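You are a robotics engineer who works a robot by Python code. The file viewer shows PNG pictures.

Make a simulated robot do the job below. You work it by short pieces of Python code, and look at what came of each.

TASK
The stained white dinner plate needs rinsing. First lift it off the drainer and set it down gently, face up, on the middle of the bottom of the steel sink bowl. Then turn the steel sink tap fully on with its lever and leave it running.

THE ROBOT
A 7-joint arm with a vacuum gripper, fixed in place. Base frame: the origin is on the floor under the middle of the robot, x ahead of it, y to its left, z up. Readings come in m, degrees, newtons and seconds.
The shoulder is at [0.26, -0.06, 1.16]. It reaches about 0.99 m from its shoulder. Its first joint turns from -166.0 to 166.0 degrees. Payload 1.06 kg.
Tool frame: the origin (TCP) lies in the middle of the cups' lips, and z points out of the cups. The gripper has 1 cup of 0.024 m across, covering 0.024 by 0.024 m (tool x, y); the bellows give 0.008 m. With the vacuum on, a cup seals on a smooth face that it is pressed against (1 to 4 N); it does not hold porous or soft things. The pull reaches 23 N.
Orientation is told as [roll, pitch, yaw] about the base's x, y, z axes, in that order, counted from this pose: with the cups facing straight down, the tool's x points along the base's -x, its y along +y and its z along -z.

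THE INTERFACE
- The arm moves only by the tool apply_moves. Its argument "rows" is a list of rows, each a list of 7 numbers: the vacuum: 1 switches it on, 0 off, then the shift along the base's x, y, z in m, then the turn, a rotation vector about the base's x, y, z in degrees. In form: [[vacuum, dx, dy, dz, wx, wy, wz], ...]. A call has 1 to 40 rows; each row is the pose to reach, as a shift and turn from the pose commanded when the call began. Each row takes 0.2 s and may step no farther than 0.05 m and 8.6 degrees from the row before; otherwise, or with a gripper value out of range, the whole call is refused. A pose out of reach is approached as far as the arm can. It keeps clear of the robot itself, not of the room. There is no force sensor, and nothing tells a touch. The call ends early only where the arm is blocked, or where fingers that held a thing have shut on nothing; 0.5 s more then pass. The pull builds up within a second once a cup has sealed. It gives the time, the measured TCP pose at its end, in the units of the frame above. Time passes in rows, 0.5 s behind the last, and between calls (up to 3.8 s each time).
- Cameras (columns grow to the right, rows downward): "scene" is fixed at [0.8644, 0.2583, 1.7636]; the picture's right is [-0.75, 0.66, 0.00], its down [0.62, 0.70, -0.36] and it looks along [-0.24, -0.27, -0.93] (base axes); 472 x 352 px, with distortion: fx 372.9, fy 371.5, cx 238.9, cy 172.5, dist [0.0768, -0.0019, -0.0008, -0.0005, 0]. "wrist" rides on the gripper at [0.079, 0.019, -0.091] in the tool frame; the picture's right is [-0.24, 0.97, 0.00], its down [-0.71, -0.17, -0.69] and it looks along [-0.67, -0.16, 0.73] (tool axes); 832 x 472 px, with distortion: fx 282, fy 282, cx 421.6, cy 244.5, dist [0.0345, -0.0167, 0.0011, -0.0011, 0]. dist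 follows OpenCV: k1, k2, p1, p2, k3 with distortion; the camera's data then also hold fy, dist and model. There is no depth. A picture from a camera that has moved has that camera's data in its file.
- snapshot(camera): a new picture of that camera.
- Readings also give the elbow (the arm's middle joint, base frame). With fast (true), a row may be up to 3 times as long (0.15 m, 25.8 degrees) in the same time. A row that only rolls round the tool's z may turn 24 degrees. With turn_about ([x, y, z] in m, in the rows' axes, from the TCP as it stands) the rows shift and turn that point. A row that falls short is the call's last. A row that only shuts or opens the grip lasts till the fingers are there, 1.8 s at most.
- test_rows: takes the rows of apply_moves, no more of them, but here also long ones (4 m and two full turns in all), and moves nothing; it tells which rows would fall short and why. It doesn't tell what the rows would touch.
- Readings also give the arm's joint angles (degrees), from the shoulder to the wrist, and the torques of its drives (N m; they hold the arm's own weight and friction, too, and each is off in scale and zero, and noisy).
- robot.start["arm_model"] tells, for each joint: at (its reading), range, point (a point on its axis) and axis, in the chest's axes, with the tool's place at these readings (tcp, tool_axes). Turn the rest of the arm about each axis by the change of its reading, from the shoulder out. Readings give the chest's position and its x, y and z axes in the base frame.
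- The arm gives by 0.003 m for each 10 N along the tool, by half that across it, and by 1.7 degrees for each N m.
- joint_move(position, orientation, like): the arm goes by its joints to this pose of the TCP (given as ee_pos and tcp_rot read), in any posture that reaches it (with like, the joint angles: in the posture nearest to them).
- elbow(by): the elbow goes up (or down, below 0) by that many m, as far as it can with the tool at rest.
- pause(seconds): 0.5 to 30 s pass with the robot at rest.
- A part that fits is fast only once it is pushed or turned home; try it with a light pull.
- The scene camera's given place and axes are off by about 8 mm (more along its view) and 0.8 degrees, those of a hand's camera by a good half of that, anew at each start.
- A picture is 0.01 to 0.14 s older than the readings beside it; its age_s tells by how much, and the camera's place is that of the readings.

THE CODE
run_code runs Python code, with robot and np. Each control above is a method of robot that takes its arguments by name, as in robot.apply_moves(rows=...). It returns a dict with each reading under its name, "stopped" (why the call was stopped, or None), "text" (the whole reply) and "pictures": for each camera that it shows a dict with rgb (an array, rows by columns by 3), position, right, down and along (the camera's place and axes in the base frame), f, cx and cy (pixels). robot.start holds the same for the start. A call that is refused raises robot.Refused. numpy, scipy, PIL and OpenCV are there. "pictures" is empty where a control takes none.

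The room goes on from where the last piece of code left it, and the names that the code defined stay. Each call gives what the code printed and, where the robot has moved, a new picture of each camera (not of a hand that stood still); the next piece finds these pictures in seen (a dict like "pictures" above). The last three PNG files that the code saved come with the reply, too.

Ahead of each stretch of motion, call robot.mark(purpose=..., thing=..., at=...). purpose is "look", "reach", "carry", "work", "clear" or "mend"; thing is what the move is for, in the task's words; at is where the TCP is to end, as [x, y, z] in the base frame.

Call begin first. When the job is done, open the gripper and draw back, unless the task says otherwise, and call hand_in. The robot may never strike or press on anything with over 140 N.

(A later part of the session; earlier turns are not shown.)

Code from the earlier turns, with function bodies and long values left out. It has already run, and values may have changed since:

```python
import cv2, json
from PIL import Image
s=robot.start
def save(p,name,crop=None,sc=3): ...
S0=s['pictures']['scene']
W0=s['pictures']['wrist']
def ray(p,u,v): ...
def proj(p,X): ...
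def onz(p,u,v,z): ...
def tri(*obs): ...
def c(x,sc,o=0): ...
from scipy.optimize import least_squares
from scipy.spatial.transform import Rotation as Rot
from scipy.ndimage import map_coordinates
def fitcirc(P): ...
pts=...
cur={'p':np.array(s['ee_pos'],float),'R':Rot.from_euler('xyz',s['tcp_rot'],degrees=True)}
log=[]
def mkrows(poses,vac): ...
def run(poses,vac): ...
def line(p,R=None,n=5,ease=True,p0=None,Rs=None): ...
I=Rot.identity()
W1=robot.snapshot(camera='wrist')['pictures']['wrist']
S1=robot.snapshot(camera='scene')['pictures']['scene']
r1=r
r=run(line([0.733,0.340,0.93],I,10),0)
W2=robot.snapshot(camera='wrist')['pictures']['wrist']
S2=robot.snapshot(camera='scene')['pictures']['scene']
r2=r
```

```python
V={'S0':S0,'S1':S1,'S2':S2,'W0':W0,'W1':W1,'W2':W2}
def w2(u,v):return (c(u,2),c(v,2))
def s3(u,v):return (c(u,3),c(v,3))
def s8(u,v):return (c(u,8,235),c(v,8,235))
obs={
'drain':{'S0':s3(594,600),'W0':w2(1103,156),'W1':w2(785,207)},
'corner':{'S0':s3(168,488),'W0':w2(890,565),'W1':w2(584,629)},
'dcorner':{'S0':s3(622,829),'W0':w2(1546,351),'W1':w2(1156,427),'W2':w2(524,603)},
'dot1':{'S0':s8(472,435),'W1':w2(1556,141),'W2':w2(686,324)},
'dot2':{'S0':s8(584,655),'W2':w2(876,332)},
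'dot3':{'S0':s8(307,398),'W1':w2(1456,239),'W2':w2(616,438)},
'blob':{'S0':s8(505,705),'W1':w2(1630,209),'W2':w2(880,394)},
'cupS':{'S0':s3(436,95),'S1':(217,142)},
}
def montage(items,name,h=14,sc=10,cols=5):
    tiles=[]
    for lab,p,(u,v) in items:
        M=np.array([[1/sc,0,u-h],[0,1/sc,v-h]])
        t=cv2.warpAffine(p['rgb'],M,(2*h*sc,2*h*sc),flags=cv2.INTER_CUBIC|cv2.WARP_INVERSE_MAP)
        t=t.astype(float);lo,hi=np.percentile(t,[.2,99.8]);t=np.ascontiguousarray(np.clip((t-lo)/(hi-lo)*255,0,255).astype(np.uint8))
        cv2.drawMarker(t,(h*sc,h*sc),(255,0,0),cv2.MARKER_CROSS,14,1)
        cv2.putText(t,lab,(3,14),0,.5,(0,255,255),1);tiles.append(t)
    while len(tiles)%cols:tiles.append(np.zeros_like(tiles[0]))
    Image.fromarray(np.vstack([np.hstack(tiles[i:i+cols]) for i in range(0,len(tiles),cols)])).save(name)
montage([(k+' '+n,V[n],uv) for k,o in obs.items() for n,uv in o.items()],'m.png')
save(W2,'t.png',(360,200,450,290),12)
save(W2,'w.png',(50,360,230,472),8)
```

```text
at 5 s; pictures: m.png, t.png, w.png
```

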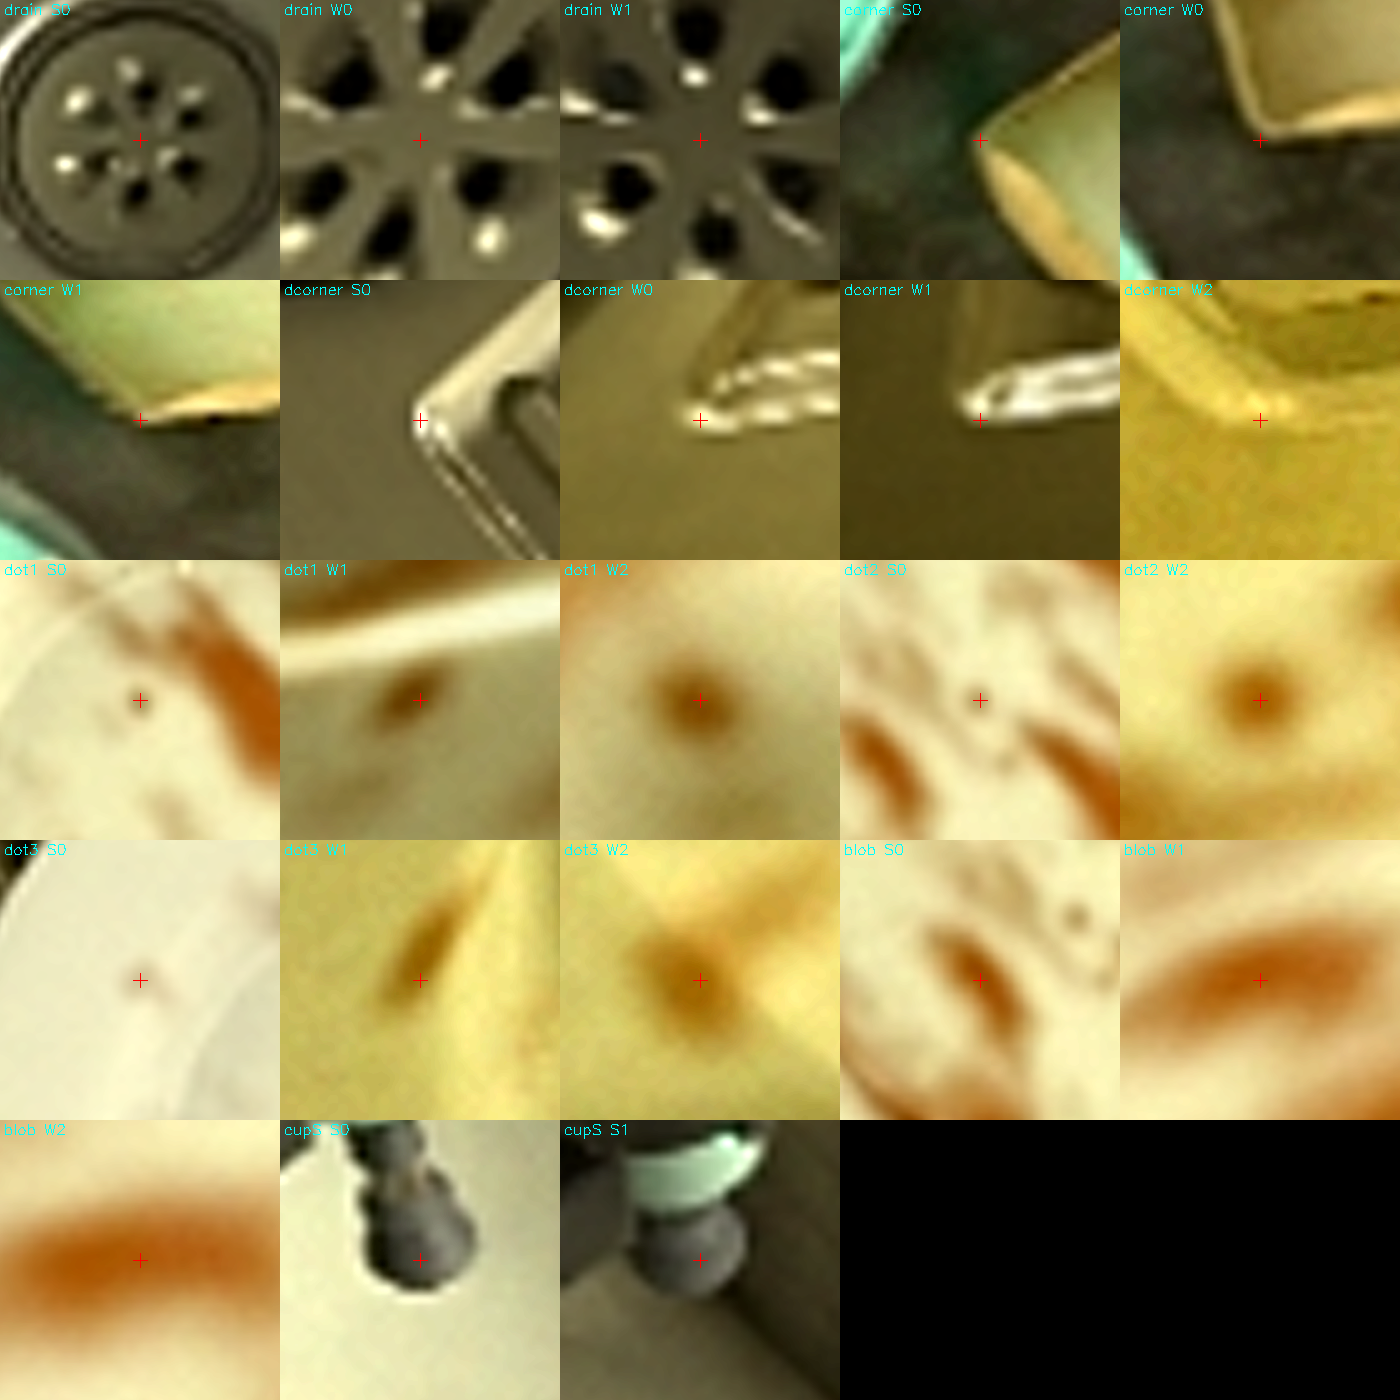

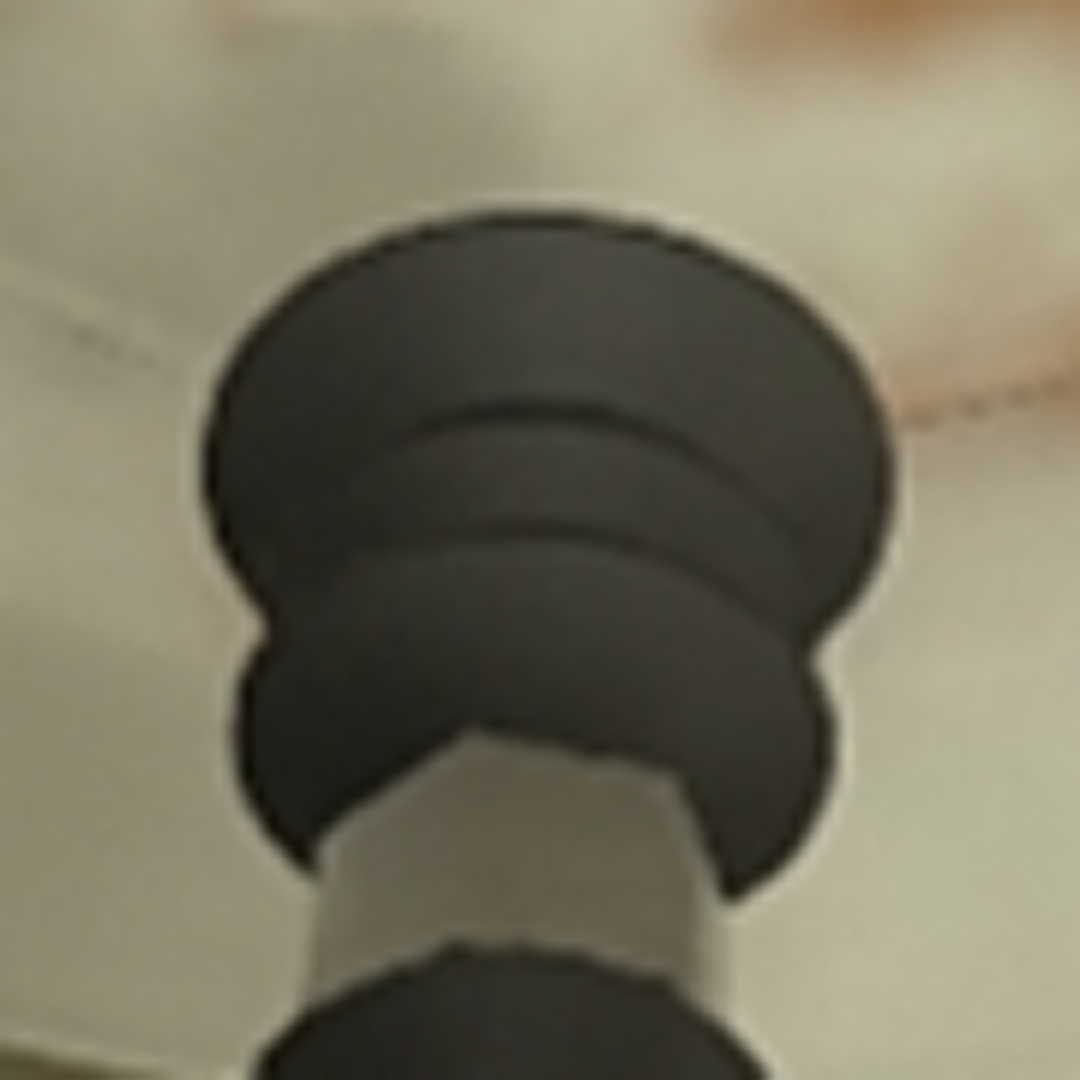

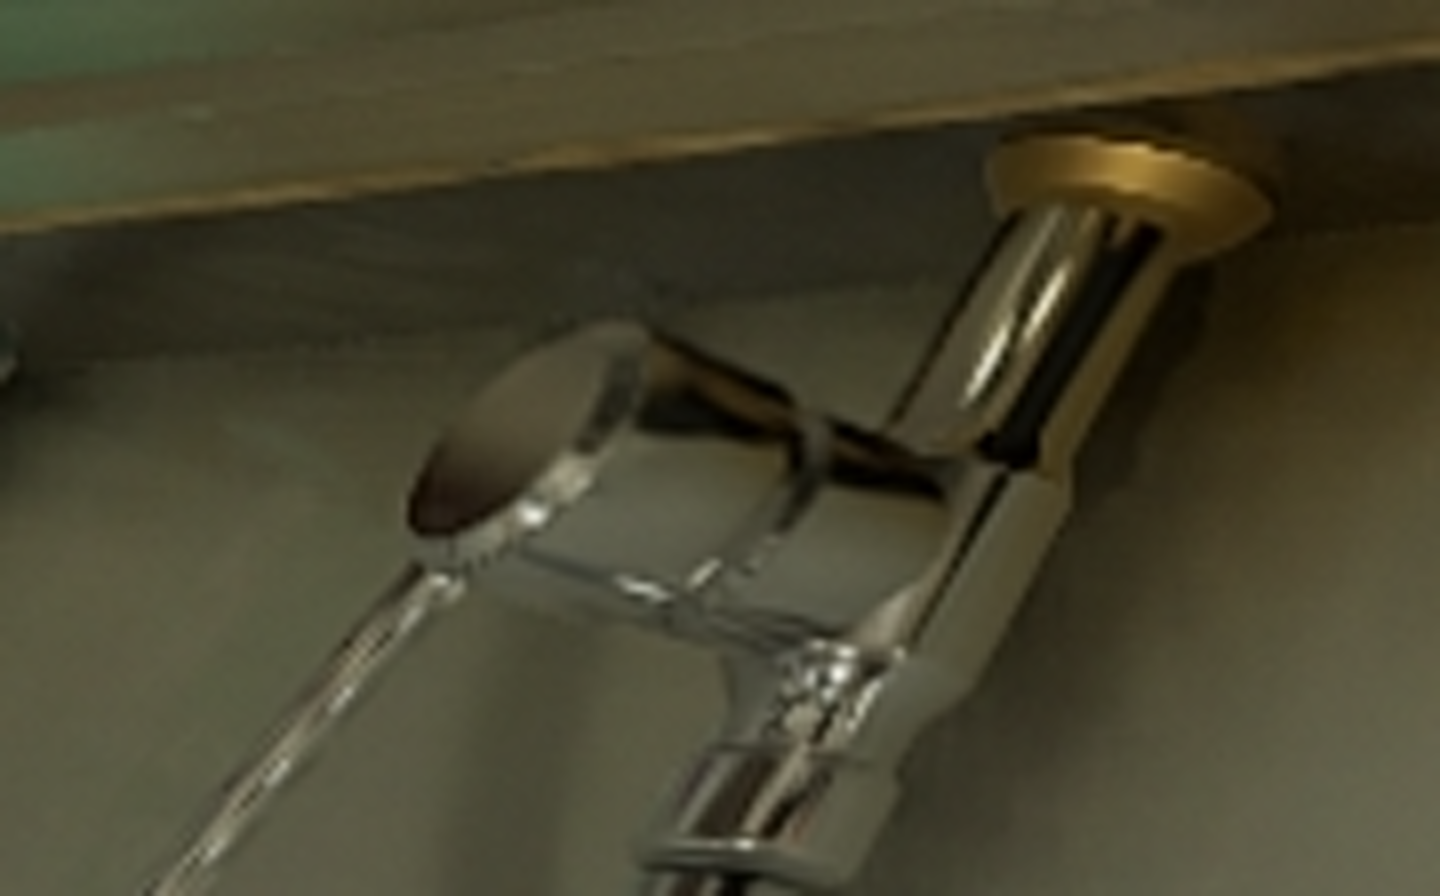

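```python
def adj(k,n,du,dv): obs[k][n]=(obs[k][n][0]+du,obs[k][n][1]+dv)
adj('drain','W0',-.3,-.6);adj('drain','W1',.4,-.4);adj('dcorner','W0',-1,0);adj('dcorner','W1',-1,-.6);adj('dcorner','W2',-.5,.3)
adj('dot1','W1',-1.1,-.3);adj('dot1','W2',-.3,.2);adj('dot3','W1',.2,-2.2);adj('dot3','W2',-1,.3)
cupS=[(S0,(145,29.2),s['ee_pos']),(S1,(215.9,140.5),r1['ee_pos'])]
del obs['cupS']; del obs['blob']
obs['corner2']={'S0':s3(1386,978)};del obs['corner2']
obs['wallmark']={'W0':w2(1512,697),'W1':w2(1136,792)}
lip=[(c(u,12,360),c(v,12,200)) for u,v in[(200,470),(225,365),(310,277),(420,225),(545,208),(680,232),(790,295),(870,385),(896,485),(870,590),(228,575)]]
def corr(p,q):
    R=np.array([p['right'],p['down'],p['along']]).T
    R2=R@Rot.from_rotvec(q[3:]).as_matrix()
    d=dict(p);d['position']=np.array(p['position'])+R@q[:3];d['right'],d['down'],d['along']=R2.T
    return d
def refine(p,pts,ctr,w=3,mode='edge'):
    g=cv2.GaussianBlur(p['rgb'].astype(float)[...,2],(0,0),.6);out=[]
    for u,v in pts:
        d=np.array([u,v])-ctr;d/=np.linalg.norm(d);t=np.arange(-w,w,.1)
        pr=map_coordinates(g,[v+t*d[1],u+t*d[0]],order=3)
        i=np.argmax(np.abs(np.gradient(pr))) if mode=='edge' else np.argmin(pr)
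        out.append((u+t[i]*d[0],v+t[i]*d[1]))
    return out
rim={'S0':[s8(*x) for x in[(136,580),(165,410),(250,262),(400,157),(560,127),(700,152),(830,228),(950,360),(1015,510),(1030,640),(1000,800),(235,900),(165,760)]],
'W1':[w2(*x) for x in[(1520,3),(1460,90),(1410,185),(1382,280),(1396,345),(1445,375),(1520,384),(1600,368),(1655,346)]],
'W2':[w2(*x) for x in[(348,10),(342,100),(360,220),(410,345),(490,455),(600,535),(720,577),(900,581),(1020,545),(1130,468),(1215,350),(1262,230),(1274,110),(1262,10)]]}
well={'S0':[s8(*x) for x in[(332,570),(380,410),(470,335),(560,316),(700,357),(795,470),(828,600),(790,760),(700,838),(600,862)]],
'W2':[w2(*x) for x in[(593,240),(612,150),(680,68),(815,26),(930,55),(1010,135),(1046,250),(1020,360),(890,468),(640,385),(605,320)]],
'W1':[w2(*x) for x in[(1482,225),(1495,258),(1550,279),(1610,269)]]}
keys=list(obs)
def dcirc(p,pts,cx,cy,z,R):
    out=[]
    for u,v in pts:
        f=lambda u,v:np.hypot(*(onz(p,u,v,z)[:2]-[cx,cy]))-R
        e=f(u,v);g=np.hypot(f(u+1,v)-e,f(u,v+1)-e);out.append(e/g)
    return out
def res(x,show=False):
    C={n:corr(p,x[:6] if n[0]=='S' else x[6:12]) for n,p in V.items()}
    R=[*(x[:3]/[.006,.006,.01]),*(x[3:6]/.01),*(x[6:9]/.004),*(x[9:12]/.006)]
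    def add(l,e,w=1):
        if show:print(l,np.round(e,1))
        R.extend(np.array(e)*w)
    for n,pts in rim.items():add('rim'+n,dcirc(C[n],pts,x[12],x[13],x[14],x[15]),1.5 if n[0]=='S' else 1)
    for n,pts in well.items():add('well'+n,dcirc(C[n],pts,x[12],x[13],x[16],x[17]),1.5 if n[0]=='S' else 1)
    e=r2['ee_pos'];add('lip',dcirc(C['W2'],lip,e[0],e[1],e[2],.012))
    for p,uv,X in cupS:add('cupS',proj(C['S0'],X)[0]-uv,1.5)
    for i,k in enumerate(keys):
        for n,uv in obs[k].items():add(k+n,proj(C[n],x[18+3*i:21+3*i])[0]-uv,2 if n[0]=='S' else 1.2)
    return np.array(R)
x0=np.r_[np.zeros(12),.733,.342,.86,.125,.845,.07,np.concatenate([tri(*[(V[n],*uv) for n,uv in obs[k].items()])[0] for k in keys])]
sol=least_squares(res,x0,loss='soft_l1',x_scale=.01,diff_step=None);x=sol.x
res(x,True)
sd=np.sqrt(np.diag(np.linalg.inv(sol.jac.T@sol.jac)))
print(x[:12].round(4));print('plate',x[12:18].round(4),sd[12:18].round(4))
for i,k in enumerate(keys):print(k,x[18+3*i:21+3*i].round(4),sd[18+3*i:21+3*i].round(4))
```

```text
rimS0 [ 0.6  0.2  0.3  0.1  0.3  0.5  0.1  0.2 -0.  -0.5 -1.2  2.3  1.5]
rimW1 [ 0.8 -0.8 -1.7  0.3  2.4  0.3  0.7  0.3 -0.6]
rimW2 [-0.1 -0.2 -0.1  1.4  3.7  2.8  0.4 -0.9  0.6  0.5 -1.5 -0.8 -1.1 -1.1]
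wellS0 [-1.5 -1.  -0.3  0.1  0.8  0.3  0.1  0.8  0.5  0.3]
wellW2 [-1.5 -0.3  0.   0.4  2.   0.7  0.6 -0.1  0.3 -0.4 -0.8]
wellW1 [-1.2 -2.  -1.3 -0.3]
lip [ 0.4  0.3 -0.   0.1  0.3  0.2 -0.2  0.1  0.3  0.7  0.8]
cupS [-0.1 -0.1]
cupS [-0.1 -1. ]
drainS0 [ 0.8 -0.1]
drainW0 [-0.2  0.8]
drainW1 [ 0.  -0.1]
cornerS0 [-0.1  0.2]
cornerW0 [0.4 0. ]
cornerW1 [-0.7 -0.2]
dcornerS0 [-0.3  0. ]
dcornerW0 [ 0.3 -0. ]
dcornerW1 [-0.3 -0.5]
dcornerW2 [0.1 0.2]
dot1S0 [-0.   0.3]
dot1W1 [-0.  -0.2]
dot1W2 [-0.2  0.1]
dot2S0 [-0. -0.]
dot2W2 [0. 0.]
dot3S0 [-0.1  0.1]
dot3W1 [-0.1 -0.6]
dot3W2 [-0.   0.3]
wallmarkW0 [0.2 1.4]
wallmarkW1 [-0.2 -1.1]
[-0.003   0.001   0.0062 -0.0017 -0.0022 -0.0016  0.0067 -0.0003  0.0031
  0.0175 -0.0018  0.0044]
plate [0.736  0.3383 0.8597 0.1237 0.842  0.0718] [0.0012 0.0006 0.0014 0.0004 0.0017 0.0004]
drain [ 0.733  -0.0968  0.6027] [0.0026 0.0015 0.0036]
corner [ 0.9758 -0.3528  0.8356] [0.0023 0.002  0.0032]
dcorner [0.8642 0.1348 0.8305] [0.0014 0.0012 0.0017]
dot1 [0.7305 0.2925 0.8399] [0.0012 0.0008 0.0017]
dot2 [0.7478 0.3547 0.8412] [0.0015 0.0007 0.0026]
dot3 [0.761  0.2532 0.8522] [0.0012 0.0008 0.0015]
wallmark [1.0537 0.0828 0.9863] [0.0039 0.0019 0.0029]
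at 5 s; pictures: none, as the robot has not moved
```

```python
def cams(x):return {n:corr(p,x[:6] if n[0]=='S' else x[6:12]) for n,p in V.items()}
C=cams(x)
def edges(p,cx,cy,z,R,w=4,mode='fall',n=48,mask=None,ch=2,thr=4):
    g=cv2.GaussianBlur(p['rgb'].astype(float)[...,ch],(0,0),.6);H,Wd=g.shape;out=[]
    for a in np.linspace(0,2*np.pi,n,endpoint=False):
        P=proj(p,[[cx+R*np.cos(a+k),cy+R*np.sin(a+k),z] for k in(0,.01)]+[[cx,cy,z]])
        u,v=P[0]
        if not(5<u<Wd-5 and 5<v<H-5) or (mask and mask(u,v)):continue
        tt=P[1]-P[0];tt/=np.linalg.norm(tt);d=np.array([tt[1],-tt[0]])
        if d@(P[0]-P[2])<0:d=-d
        t=np.arange(-w,w,.1)
        pr=np.mean([map_coordinates(g,[v+k*tt[1]+t*d[1],u+k*tt[0]+t*d[0]],order=3) for k in(-1,0,1)],0)
        if mode=='fall':
            gr=-np.gradient(pr)*10;i=np.argmax(gr)
            if gr[i]<thr:continue
        else:
            gr=np.gradient(np.gradient(pr))*100;i=np.argmax(gr)
            if gr[i]<thr:continue
        if 2<i<len(t)-3:out.append((u+t[i]*d[0],v+t[i]*d[1]))
    return out
gm=lambda u,v:(370<u<440 and v>210) or (290<u<485 and v>315)
for n in rim: rim[n]=edges(C[n],*x[12:16],w=3 if n[0]=='S' else 5,mask=gm if n[0]=='W' else None,n=36,thr=8)
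well['W2']=edges(C['W2'],x[12],x[13],x[16],x[17],mode='dark',mask=gm,n=30,thr=3)
well['S0']=edges(C['S0'],x[12],x[13],x[16],x[17],w=2,mode='dark',n=24,thr=5);del well['W1']
sol=least_squares(res,x,loss='soft_l1',x_scale=.01);x=sol.x
res(x,True);sd=np.sqrt(np.diag(np.linalg.inv(sol.jac.T@sol.jac)))
print(x[:12].round(4));print('plate',x[12:18].round(4),sd[12:18].round(4))
for i,k in enumerate(keys):print(k,x[18+3*i:21+3*i].round(4),sd[18+3*i:21+3*i].round(4))
C=cams(x)
montage([(n,V[n],obs['drain'][n]) for n in('W0','W1')],'m.png',h=42,sc=8,cols=2)
montage([(n,V[n],obs['drain'][n]) for n in('S0',)],'m2.png',h=24,sc=14,cols=1)
```

```text
rimS0 [-1.4  2.1  0.5  0.9 -0.6 -1.2 -0.3  0.5 -0.6 -0.1  1.1  0.1  0.2  0.1
  0.2  0.2  0.   0.1 -0.2  0.3 -0.1  0.1  0.1]
rimW1 [ 0.3  0.3  0.4 81.3 95.8  0.  -0.2 -0.1 -0.1 -0.3 -0.5 -0.5 -0.6 -0.6
 -0.5 -0.3  0.2]
rimW2 [-0.  -0.   0.   0.1 -0.2  0.1  1.3  3.9 -4.2 -4.7  0.4  0.3  0.1  0.3
 -0.1 -0.1 -0.2 -0.2 -0.2 -0.3 -0.2]
wellS0 [-0.2  0.2 -0.1  0.5  0.2  0.2  0.1  0.1 -0.2  0.   0.   0.4 -0.4 -0.2
 -0.   0.   0.5  0.2 -2.   0.4]
wellW2 [ 0.1  0.9 -0.4 -0.2  0.1  0.2  0.1  0.1 -0.   0.   0.1 -0.2  0.1  0.3
 -0.  -0.5 -0.4  0.1  0.3 -0.5 -0.   0.3 -0.2  0.1 -0.1 -0.3]
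lip [ 0.3  0.2 -0.1  0.1  0.3  0.3 -0.1  0.1  0.3  0.8  0.9]
cupS [0.1 0.1]
cupS [ 0.2 -1.1]
drainS0 [0.2 0. ]
drainW0 [0.  0.6]
drainW1 [-0.2 -0.3]
cornerS0 [-0.2  0.1]
cornerW0 [ 0.8 -0. ]
cornerW1 [-0.9 -0.4]
dcornerS0 [-0.3  0. ]
dcornerW0 [0.6 0.3]
dcornerW1 [-0.4 -0.5]
dcornerW2 [ 0.1 -0.1]
dot1S0 [-0.   0.2]
dot1W1 [-0.  -0.3]
dot1W2 [-0.1  0.2]
dot2S0 [0. 0.]
dot2W2 [-0. -0.]
dot3S0 [-0.1  0.1]
dot3W1 [-0.1 -0.5]
dot3W2 [0.  0.3]
wallmarkW0 [0.2 1.8]
wallmarkW1 [-0.2 -1.3]
[ 0.0009 -0.0005  0.0057 -0.004  -0.008   0.0005  0.0066 -0.0018  0.0031
  0.0047 -0.0005  0.0018]
plate [0.7382 0.3379 0.8588 0.1244 0.8395 0.0726] [0.0011 0.0005 0.0014 0.0003 0.0016 0.0003]
drain [ 0.738  -0.0985  0.6045] [0.0021 0.0014 0.0035]
corner [ 0.9776 -0.3519  0.8413] [0.0022 0.0022 0.0028]
dcorner [0.8664 0.1342 0.8323] [0.0013 0.0011 0.0016]
dot1 [0.7322 0.2918 0.8393] [0.0012 0.0007 0.0016]
dot2 [0.7496 0.3543 0.8401] [0.0015 0.0007 0.0025]
dot3 [0.7627 0.2526 0.8523] [0.0012 0.0008 0.0015]
wallmark [1.0549 0.0838 0.9901] [0.004  0.0018 0.0028]
at 5 s; pictures: m.png, m2.png
```

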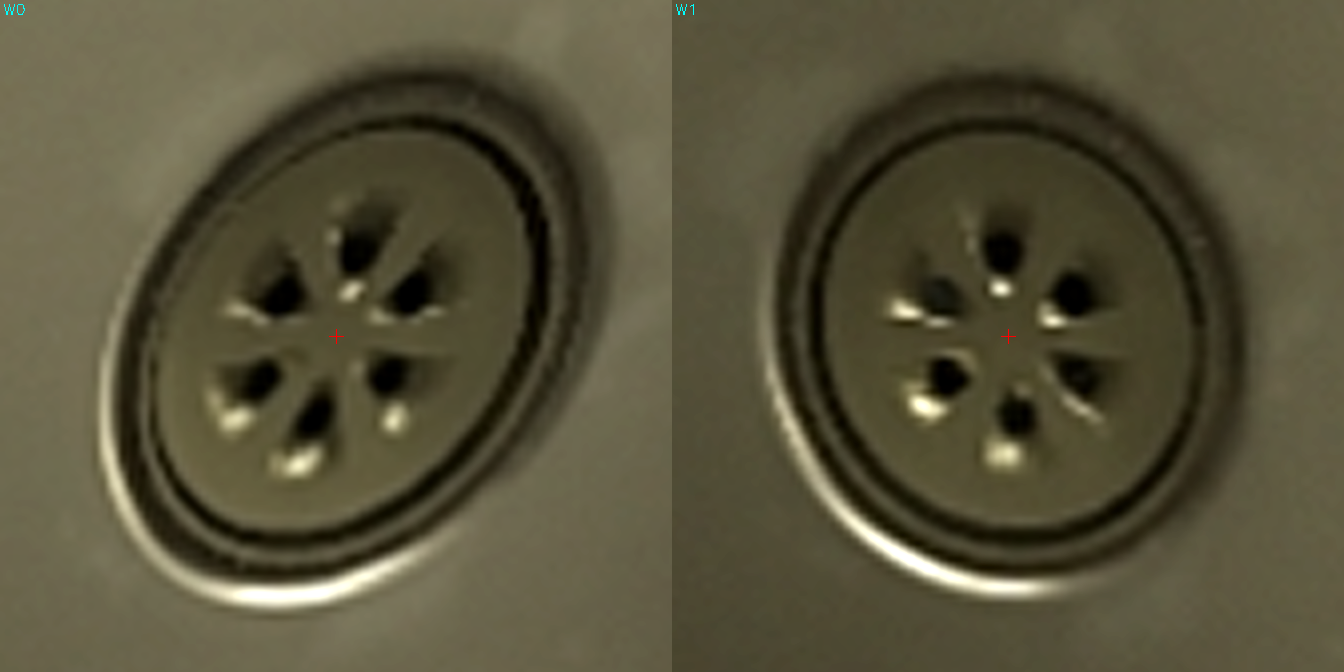

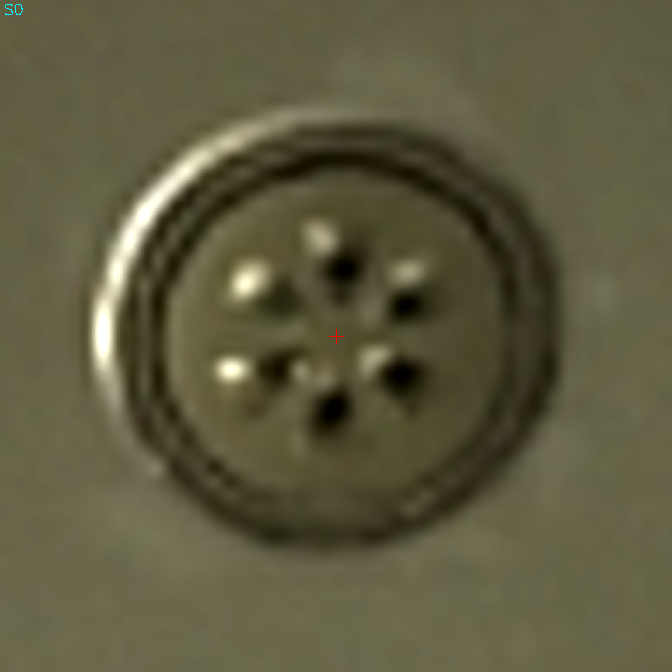

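```python
def rect(p,z,x0=.5,x1=.98,y0=-.34,y1=.16,res_=.001,gain=1.8):
    xs=np.arange(x1,x0,-res_);ys=np.arange(y1,y0,-res_)
    Y,X=np.meshgrid(ys,xs);P=proj(p,np.c_[X.ravel(),Y.ravel(),np.full(X.size,z)]).astype(np.float32)
    im=cv2.remap(p['rgb'],P[:,0].reshape(X.shape),P[:,1].reshape(X.shape),cv2.INTER_CUBIC)
    im=np.ascontiguousarray((255*(im/255.)**(1/gain)).astype(np.uint8))
    for gx in np.arange(.5,1.1,.05):
        for gy in np.arange(-.4,.6,.05):
            cv2.circle(im,(int(round((y1-gy)/res_)),int(round((x1-gx)/res_))),1,(255,0,0),-1)
    return im
Image.fromarray(np.vstack([np.hstack([rect(C[n],z) for n in('S0','W0','W1')]) for z in(.832,.612)])).save('m.png')
```

```text
at 5 s; pictures: m.png
```

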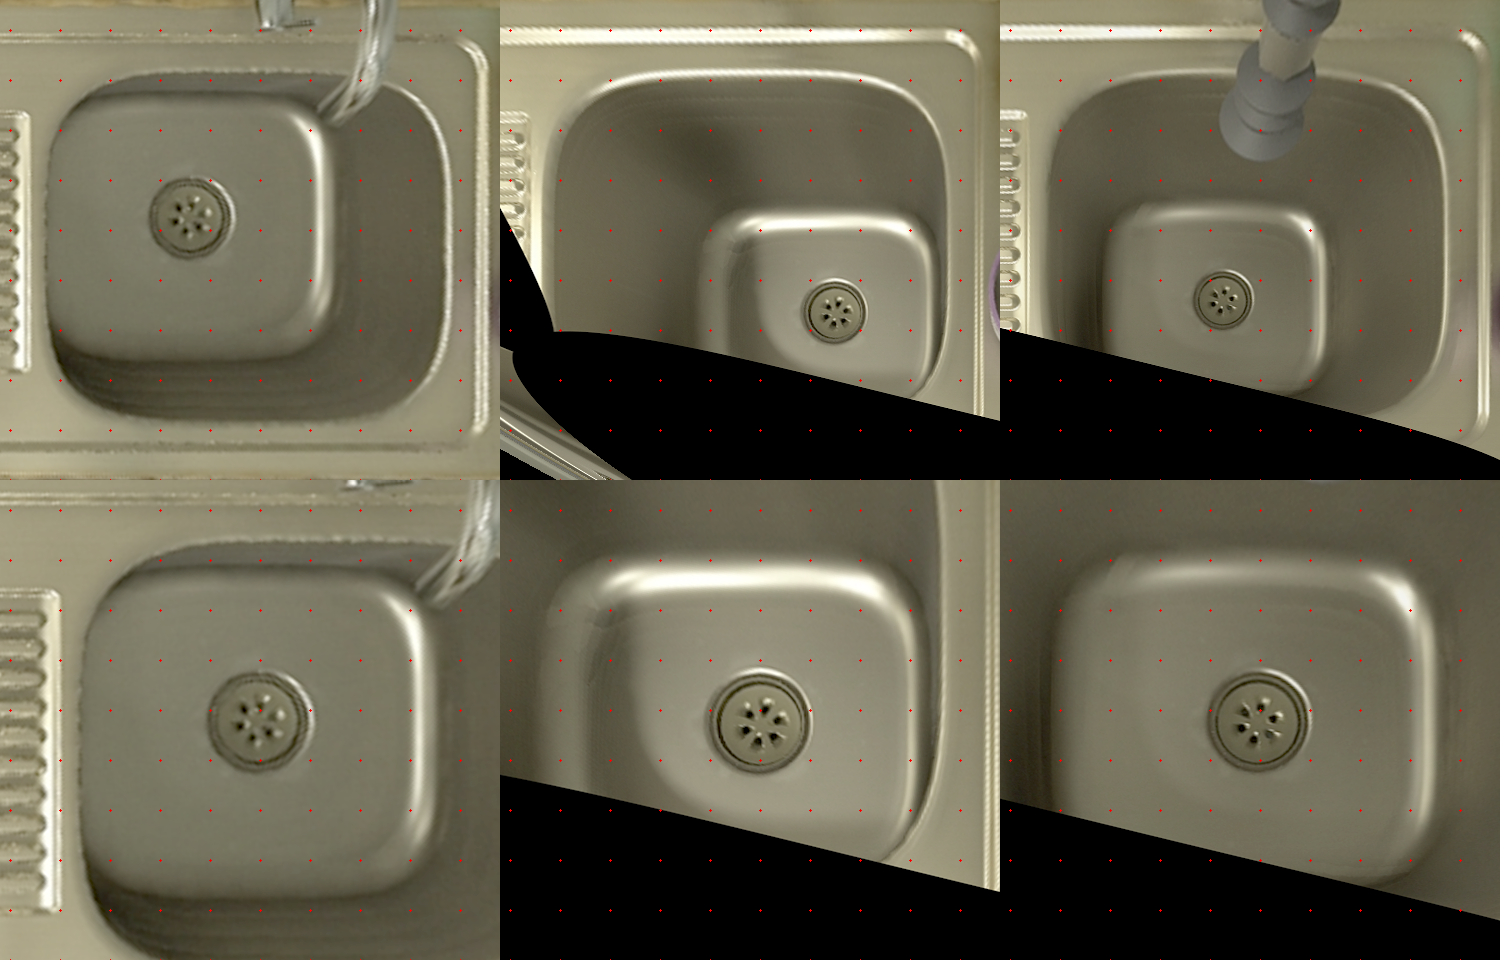

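```python
robot.mark(purpose='reach',thing='stained white dinner plate',at=[0.7378,0.338,0.836])
ps=[([0.7345,0.3394,0.917],I),([0.7365,0.3385,0.893],I),([0.7378,0.338,0.868],I),([0.7378,0.338,0.852],I),([0.7378,0.338,0.843],I),([0.7378,0.338,0.8385],I),([0.7378,0.338,0.836],I)]
rows=mkrows(ps,0)
for k in(4,5,6):rows[k][0]=1
r=robot.apply_moves(rows=rows);cur['p']=np.array(ps[-1][0]);print(r['text']);r3=r
W3=robot.snapshot(camera='wrist');print(W3['text']);W3=W3['pictures']['wrist']
save(W3,'t.png',(360,200,450,290),12)
```

```text
t: 6.9
ee_pos: [0.7372, 0.3394, 0.8414]
tcp_rot: [0.1, 0.1, 0.0]
joint angles: [-41.5, 60.6, 6.9, 87.5, -11.2, 32.6, 54.4]
joint torques: [-2.42, -7.54, 1.35, 1.69, 0.66, -0.44, 0.24]
elbow: [0.5413, 0.1966, 1.3295]
joints allow a turn about the tool's z of: [160.0, -270.0]
chest position: [0.2601, 0.0, 1.1595]
chest axes: [[1.0, 0.0, -0.0005], [0.0, 1.0, 0.0], [0.0005, 0.0, 1.0]]
taken
at 7 s; pictures: scene, wrist, t.png
```

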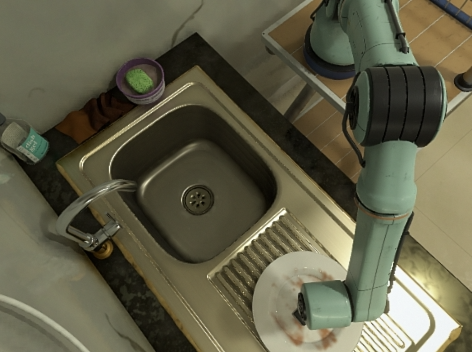

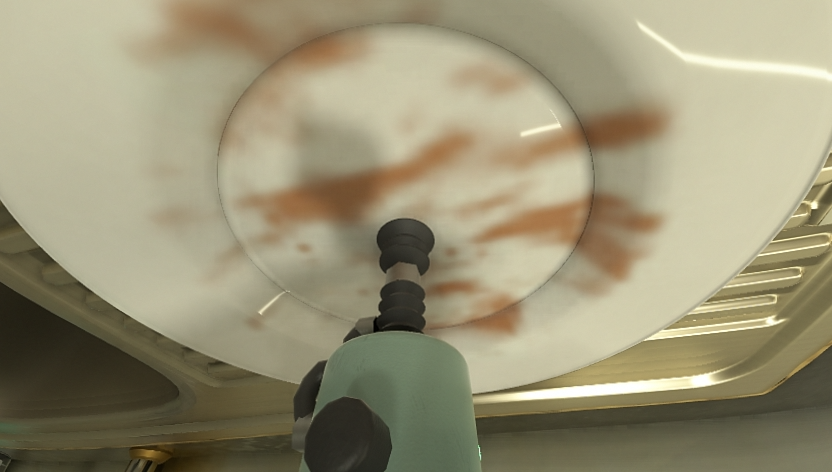

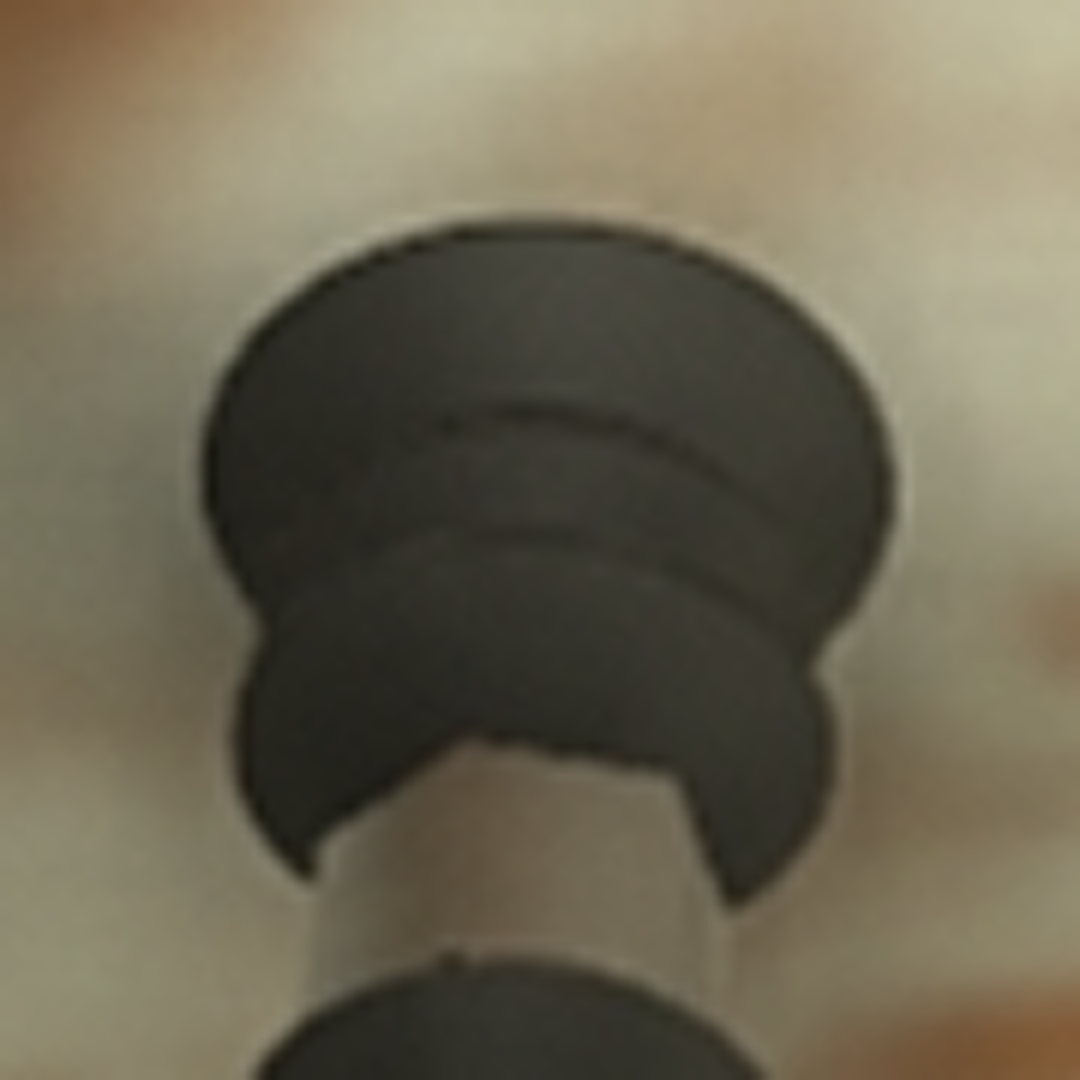

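```python
print(robot.test_rows(rows=mkrows([([0.738,0.33,0.885],I),([0.734,-0.087,0.885],I),([0.734,-0.087,0.61],I)],1))['text'])
robot.mark(purpose='carry',thing='stained white dinner plate',at=[0.734,-0.087,0.62])
ps=[([0.7378,0.338,z],I) for z in(.839,.843,.85,.861)]+[([0.7378,0.336,.874],I),([0.7378,0.331,.883],I)]
r4=run(ps,1)
W4=robot.snapshot(camera='wrist')['pictures']['wrist']
```

```text
every row is in reach
t: 8.6
ee_pos: [0.7364, 0.3307, 0.8837]
tcp_rot: [0.0, 0.3, 0.0]
joint angles: [-40.8, 55.6, 7.2, 90.2, -10.2, 35.1, 53.4]
joint torques: [-0.8, -18.81, -0.09, -1.39, 0.18, -0.09, 0.22]
elbow: [0.5312, 0.1819, 1.3609]
joints allow a turn about the tool's z of: [160.0, -270.0]
chest position: [0.2606, 0.0005, 1.1594]
chest axes: [[1.0, 0.0, -0.001], [0.0, 1.0, -0.0004], [0.001, 0.0004, 1.0]]
stopped None cmd [0.7378 0.331  0.883 ]
at 9 s; pictures: scene, wrist
```

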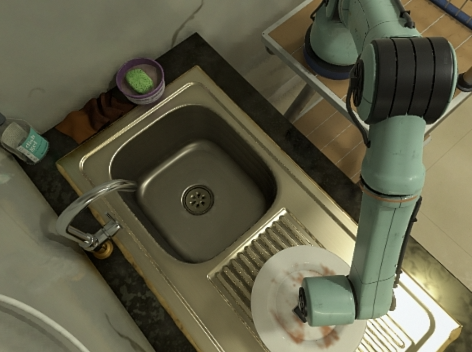

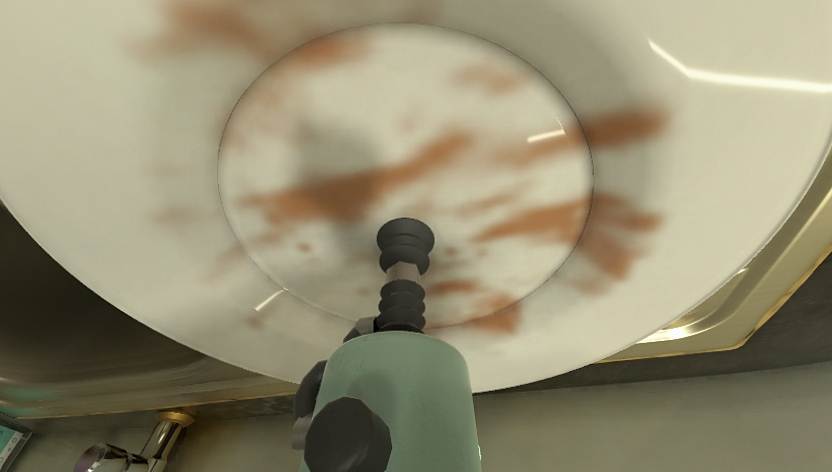

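```python
V['W3']=W3;V['W4']=W4
def blob(p,u,v,h=5):
    g=p['rgb'][...,2].astype(float);
    for _ in range(4):
        yy,xx=np.mgrid[-h:h+1,-h:h+1];a=map_coordinates(g,[v+yy,u+xx],order=1);w=np.clip(np.median(a)-a,0,None)**2
        u+=(w*xx).sum()/w.sum();v+=(w*yy).sum()/w.sum()
    return u,v
obs['dot1']['W3']=blob(W3,304,248,8);obs['dot2']['W3']=blob(W3,451,254,8)
obs['corner2']={'W2':w2(1385,618),'W3':(768,394.5),'W4':(738,348)}
obs['dcorner2']={'W2':w2(1362,475),'W3':(775,325)}
obs['dcorner']['W3']=(218,387)
montage([(k+' '+n,V[n],uv) for k in('dot1','dot2','corner2','dcorner2','dcorner') for n,uv in obs[k].items() if n in('W2','W3','W4')],'m.png')
C=cams(x)
ring={n:edges(C[n],.738,-.0985,.607,.0425,w=2.5,mode='dark',n=24,thr=5,ch=1) for n in('S0','W0','W1')}
f=lambda q:np.concatenate([dcirc(C[n],pts,*q) for n,pts in ring.items()])
q=least_squares(f,[.738,-.0985,.607,.0425],loss='soft_l1',f_scale=.3,x_scale=.01);print(q.x,q.fun.round(1))
Image.fromarray(np.vstack([np.hstack([rect(C[n],z,.68,.9,.1,.24,.0004) for n in('S0','W0','W1','W2')]) for z in(.831,)])).save('m2.png')
```

```text
[ 0.738744   -0.09778412  0.60781615  0.04179626] [ 1.6  1.8  2.1  1.7  2.   1.9  1.7  2.   2.1  2.3 -0.5 -0.   0.  -0.1
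  0.   0.4  0.4  2.3  2.4  2.4  2.3  2.1  1.9 -0.3 -0.9 -0.9 -0.6 -0.8
 -0.7 -0.9  0.2  0.6  0.7  0.3  0.3  0.6  0.4  0.1  0.2  0.  -0.2 -0.4
 -0.5 -0.6 -0.6  0.4  0.1 -0.  -0.1 -0.1  0.1 -0.3 -0.4 -0.4 -0.6 -0.6
 -1.  -0.5 -0.4 -0.3 -0.2 -0.  -0.3  0.1  0.   0.3  0.3  0.4  0.1]
at 9 s; pictures: m.png, m2.png
```

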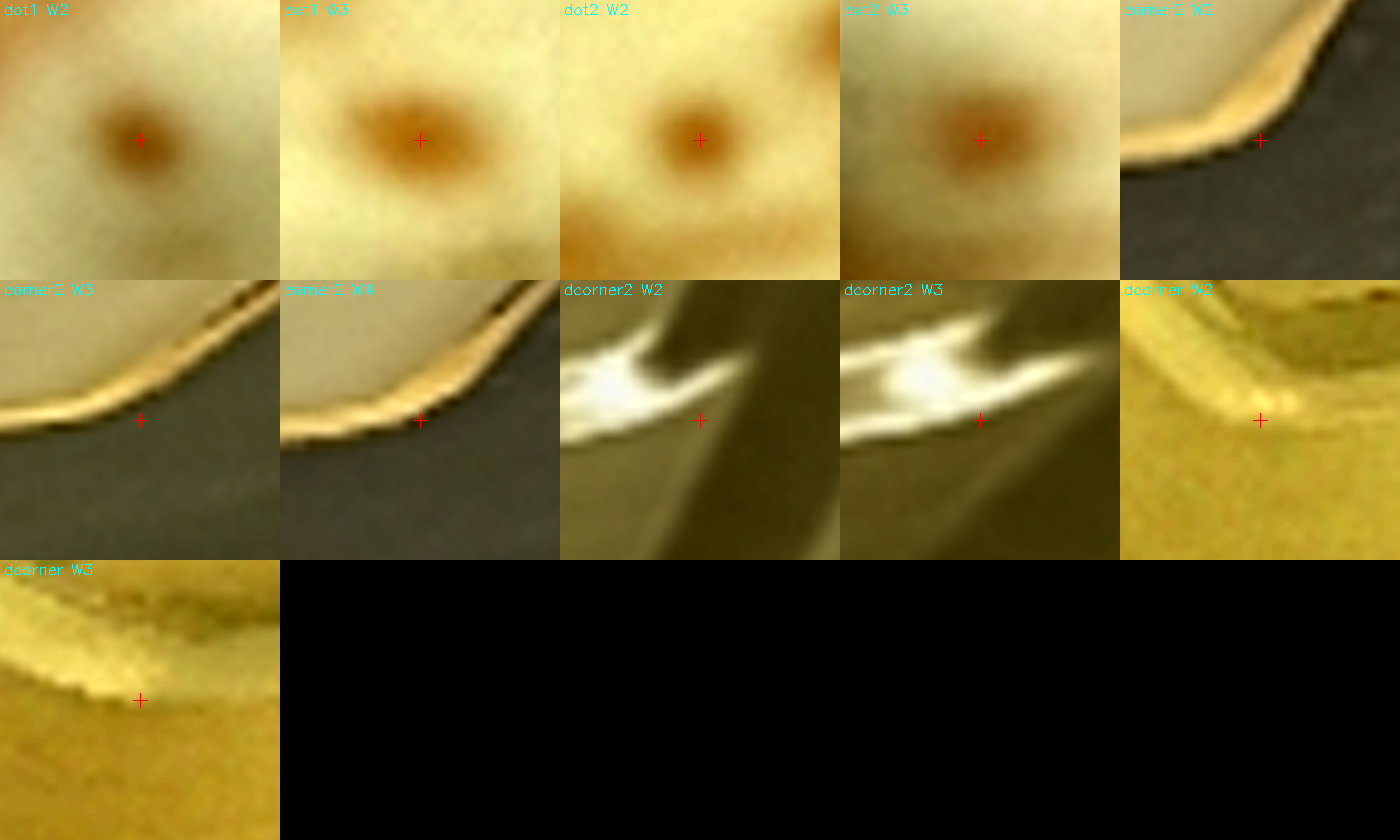

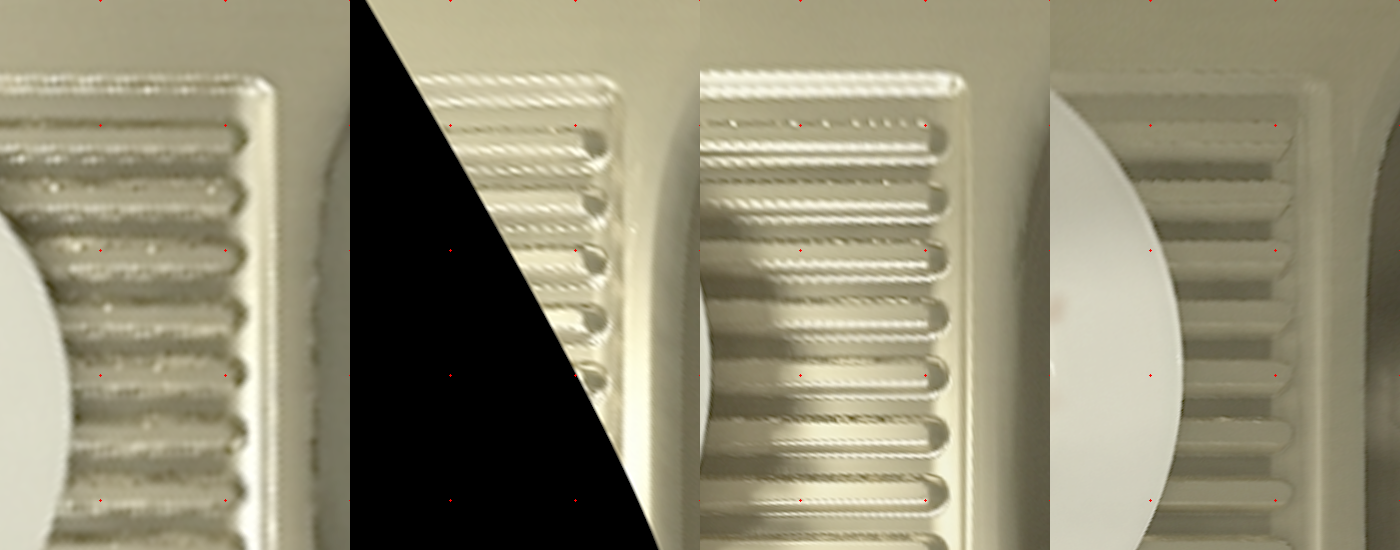

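```python
for k in('corner2','dcorner2'):del obs[k]
def poly(pts,rad=.05):
    pts=[np.array(p,float) for p in pts];out=[pts[0]]
    rads=rad if np.ndim(rad) else [rad]*len(pts)
    for j,(a,b,d) in enumerate(zip(pts,pts[1:],pts[2:])):
        r_=min(rads[j],np.linalg.norm(b-a)*.5,np.linalg.norm(d-b)*.5)
        p=b+(a-b)/np.linalg.norm(a-b)*r_;q=b+(d-b)/np.linalg.norm(d-b)*r_
        out+=[(1-t)**2*p+2*t*(1-t)*b+t*t*q for t in np.linspace(0,1,15)]
    out.append(pts[-1]);P=np.array(out);L=np.r_[0,np.cumsum(np.linalg.norm(np.diff(P,axis=0),axis=1))]
    return (lambda s_:np.array([np.interp(s_,L,P[:,k]) for k in range(3)])),L[-1]
def steps(L,vmax,up=(.3,.65),down=(.7,.4,.2)):
    n=max(0,int(np.ceil(L/vmax-sum(up)-sum(down))));st=np.r_[up,np.ones(n),down];return np.cumsum(st)/st.sum()*L
f,L=poly([cur['p'],[.7375,.29,.892],[.7345,-.087,.888],[.7345,-.087,.634]],.07)
ps=[(f(t),I) for t in steps(L,.036,(.25,.5,.8),(.8,.6,.4,.25,.15))]+[([.7345,-.087,z],I) for z in(.6305,.6275,.625,.623,.621)]
print(len(ps));print(np.array([p for p,_ in ps]).round(3))
r5=run(ps,1)
W5=robot.snapshot(camera='wrist')['pictures']['wrist']
```

```text
28
[[ 0.738  0.323  0.885]
 [ 0.738  0.306  0.888]
 [ 0.737  0.278  0.892]
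 [ 0.737  0.244  0.892]
 [ 0.737  0.209  0.891]
 [ 0.737  0.175  0.891]
 [ 0.736  0.14   0.89 ]
 [ 0.736  0.106  0.89 ]
 [ 0.736  0.071  0.89 ]
 [ 0.735  0.037  0.889]
 [ 0.735  0.002  0.889]
 [ 0.735 -0.032  0.888]
 [ 0.735 -0.064  0.876]
 [ 0.735 -0.083  0.847]
 [ 0.734 -0.087  0.813]
 [ 0.734 -0.087  0.779]
 [ 0.734 -0.087  0.744]
 [ 0.734 -0.087  0.71 ]
 [ 0.734 -0.087  0.682]
 [ 0.734 -0.087  0.662]
 [ 0.734 -0.087  0.648]
 [ 0.734 -0.087  0.639]
 [ 0.734 -0.087  0.634]
 [ 0.734 -0.087  0.63 ]
 [ 0.734 -0.087  0.628]
 [ 0.734 -0.087  0.625]
 [ 0.734 -0.087  0.623]
 [ 0.734 -0.087  0.621]]
t: 14.4
ee_pos: [0.7324, -0.0881, 0.6261]
tcp_rot: [-0.3, 0.0, 0.1]
joint angles: [-5.1, 80.1, -0.5, 100.9, -17.7, -1.1, 22.7]
joint torques: [-0.44, -11.81, -0.02, 0.51, 0.06, -0.09, 0.22]
elbow: [0.6713, -0.0236, 1.191]
joints allow a turn about the tool's z of: [220.0, -280.0]
chest position: [0.2604, 0.0001, 1.1594]
chest axes: [[1.0, 0.0, -0.0007], [0.0, 1.0, 0.0], [0.0007, 0.0, 1.0]]
stopped None cmd [ 0.7345 -0.087   0.621 ]
at 14 s; pictures: scene, wrist
```

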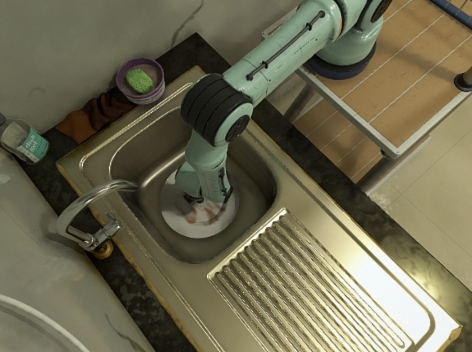

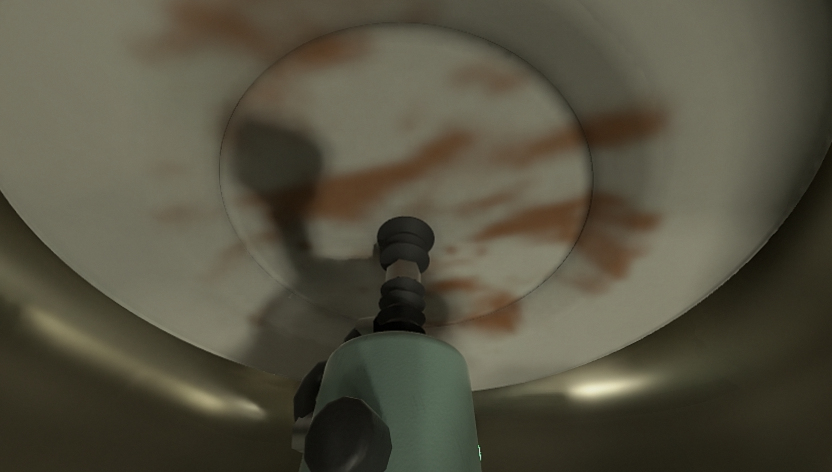

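```python
S5=robot.snapshot(camera='scene')['pictures']['scene']
W5b=robot.snapshot(camera='wrist')['pictures']['wrist']
montage([(n,p,(404,275)) for n,p in(('2',W2),('3',W3),('4',W4),('5',W5),('5b',W5b))],'m.png',h=70,sc=3,cols=3)
save(S5,'s.png',(100,60,310,280),6)
for n,p,rr in(('3',W3,r3),('4',W4,r4),('5',W5,r5),('5b',W5b,r5)):
    pc=corr(p,x[6:12]);e=np.array(rr['ee_pos'])
    pts=edges(pc,e[0],e[1],e[2]-.001,.0726,w=7,mode='dark',mask=gm,n=60,thr=2.5)
    q=least_squares(lambda q:dcirc(pc,pts,*q,.0726),e,loss='cauchy',f_scale=.5,x_scale=.01);print(n,len(pts),(q.x-e).round(4),np.median(abs(q.fun)))
```

```text
3 47 [-0.0005 -0.0005 -0.0027] 0.20816710165426514
4 48 [ 0.0005  0.0005 -0.0023] 0.3446384827642947
5 37 [ 0.0009  0.0016 -0.0029] 0.17079561174556113
5b 35 [ 0.0009  0.0016 -0.0029] 0.15810766793575098
at 14 s; pictures: m.png, s.png
```

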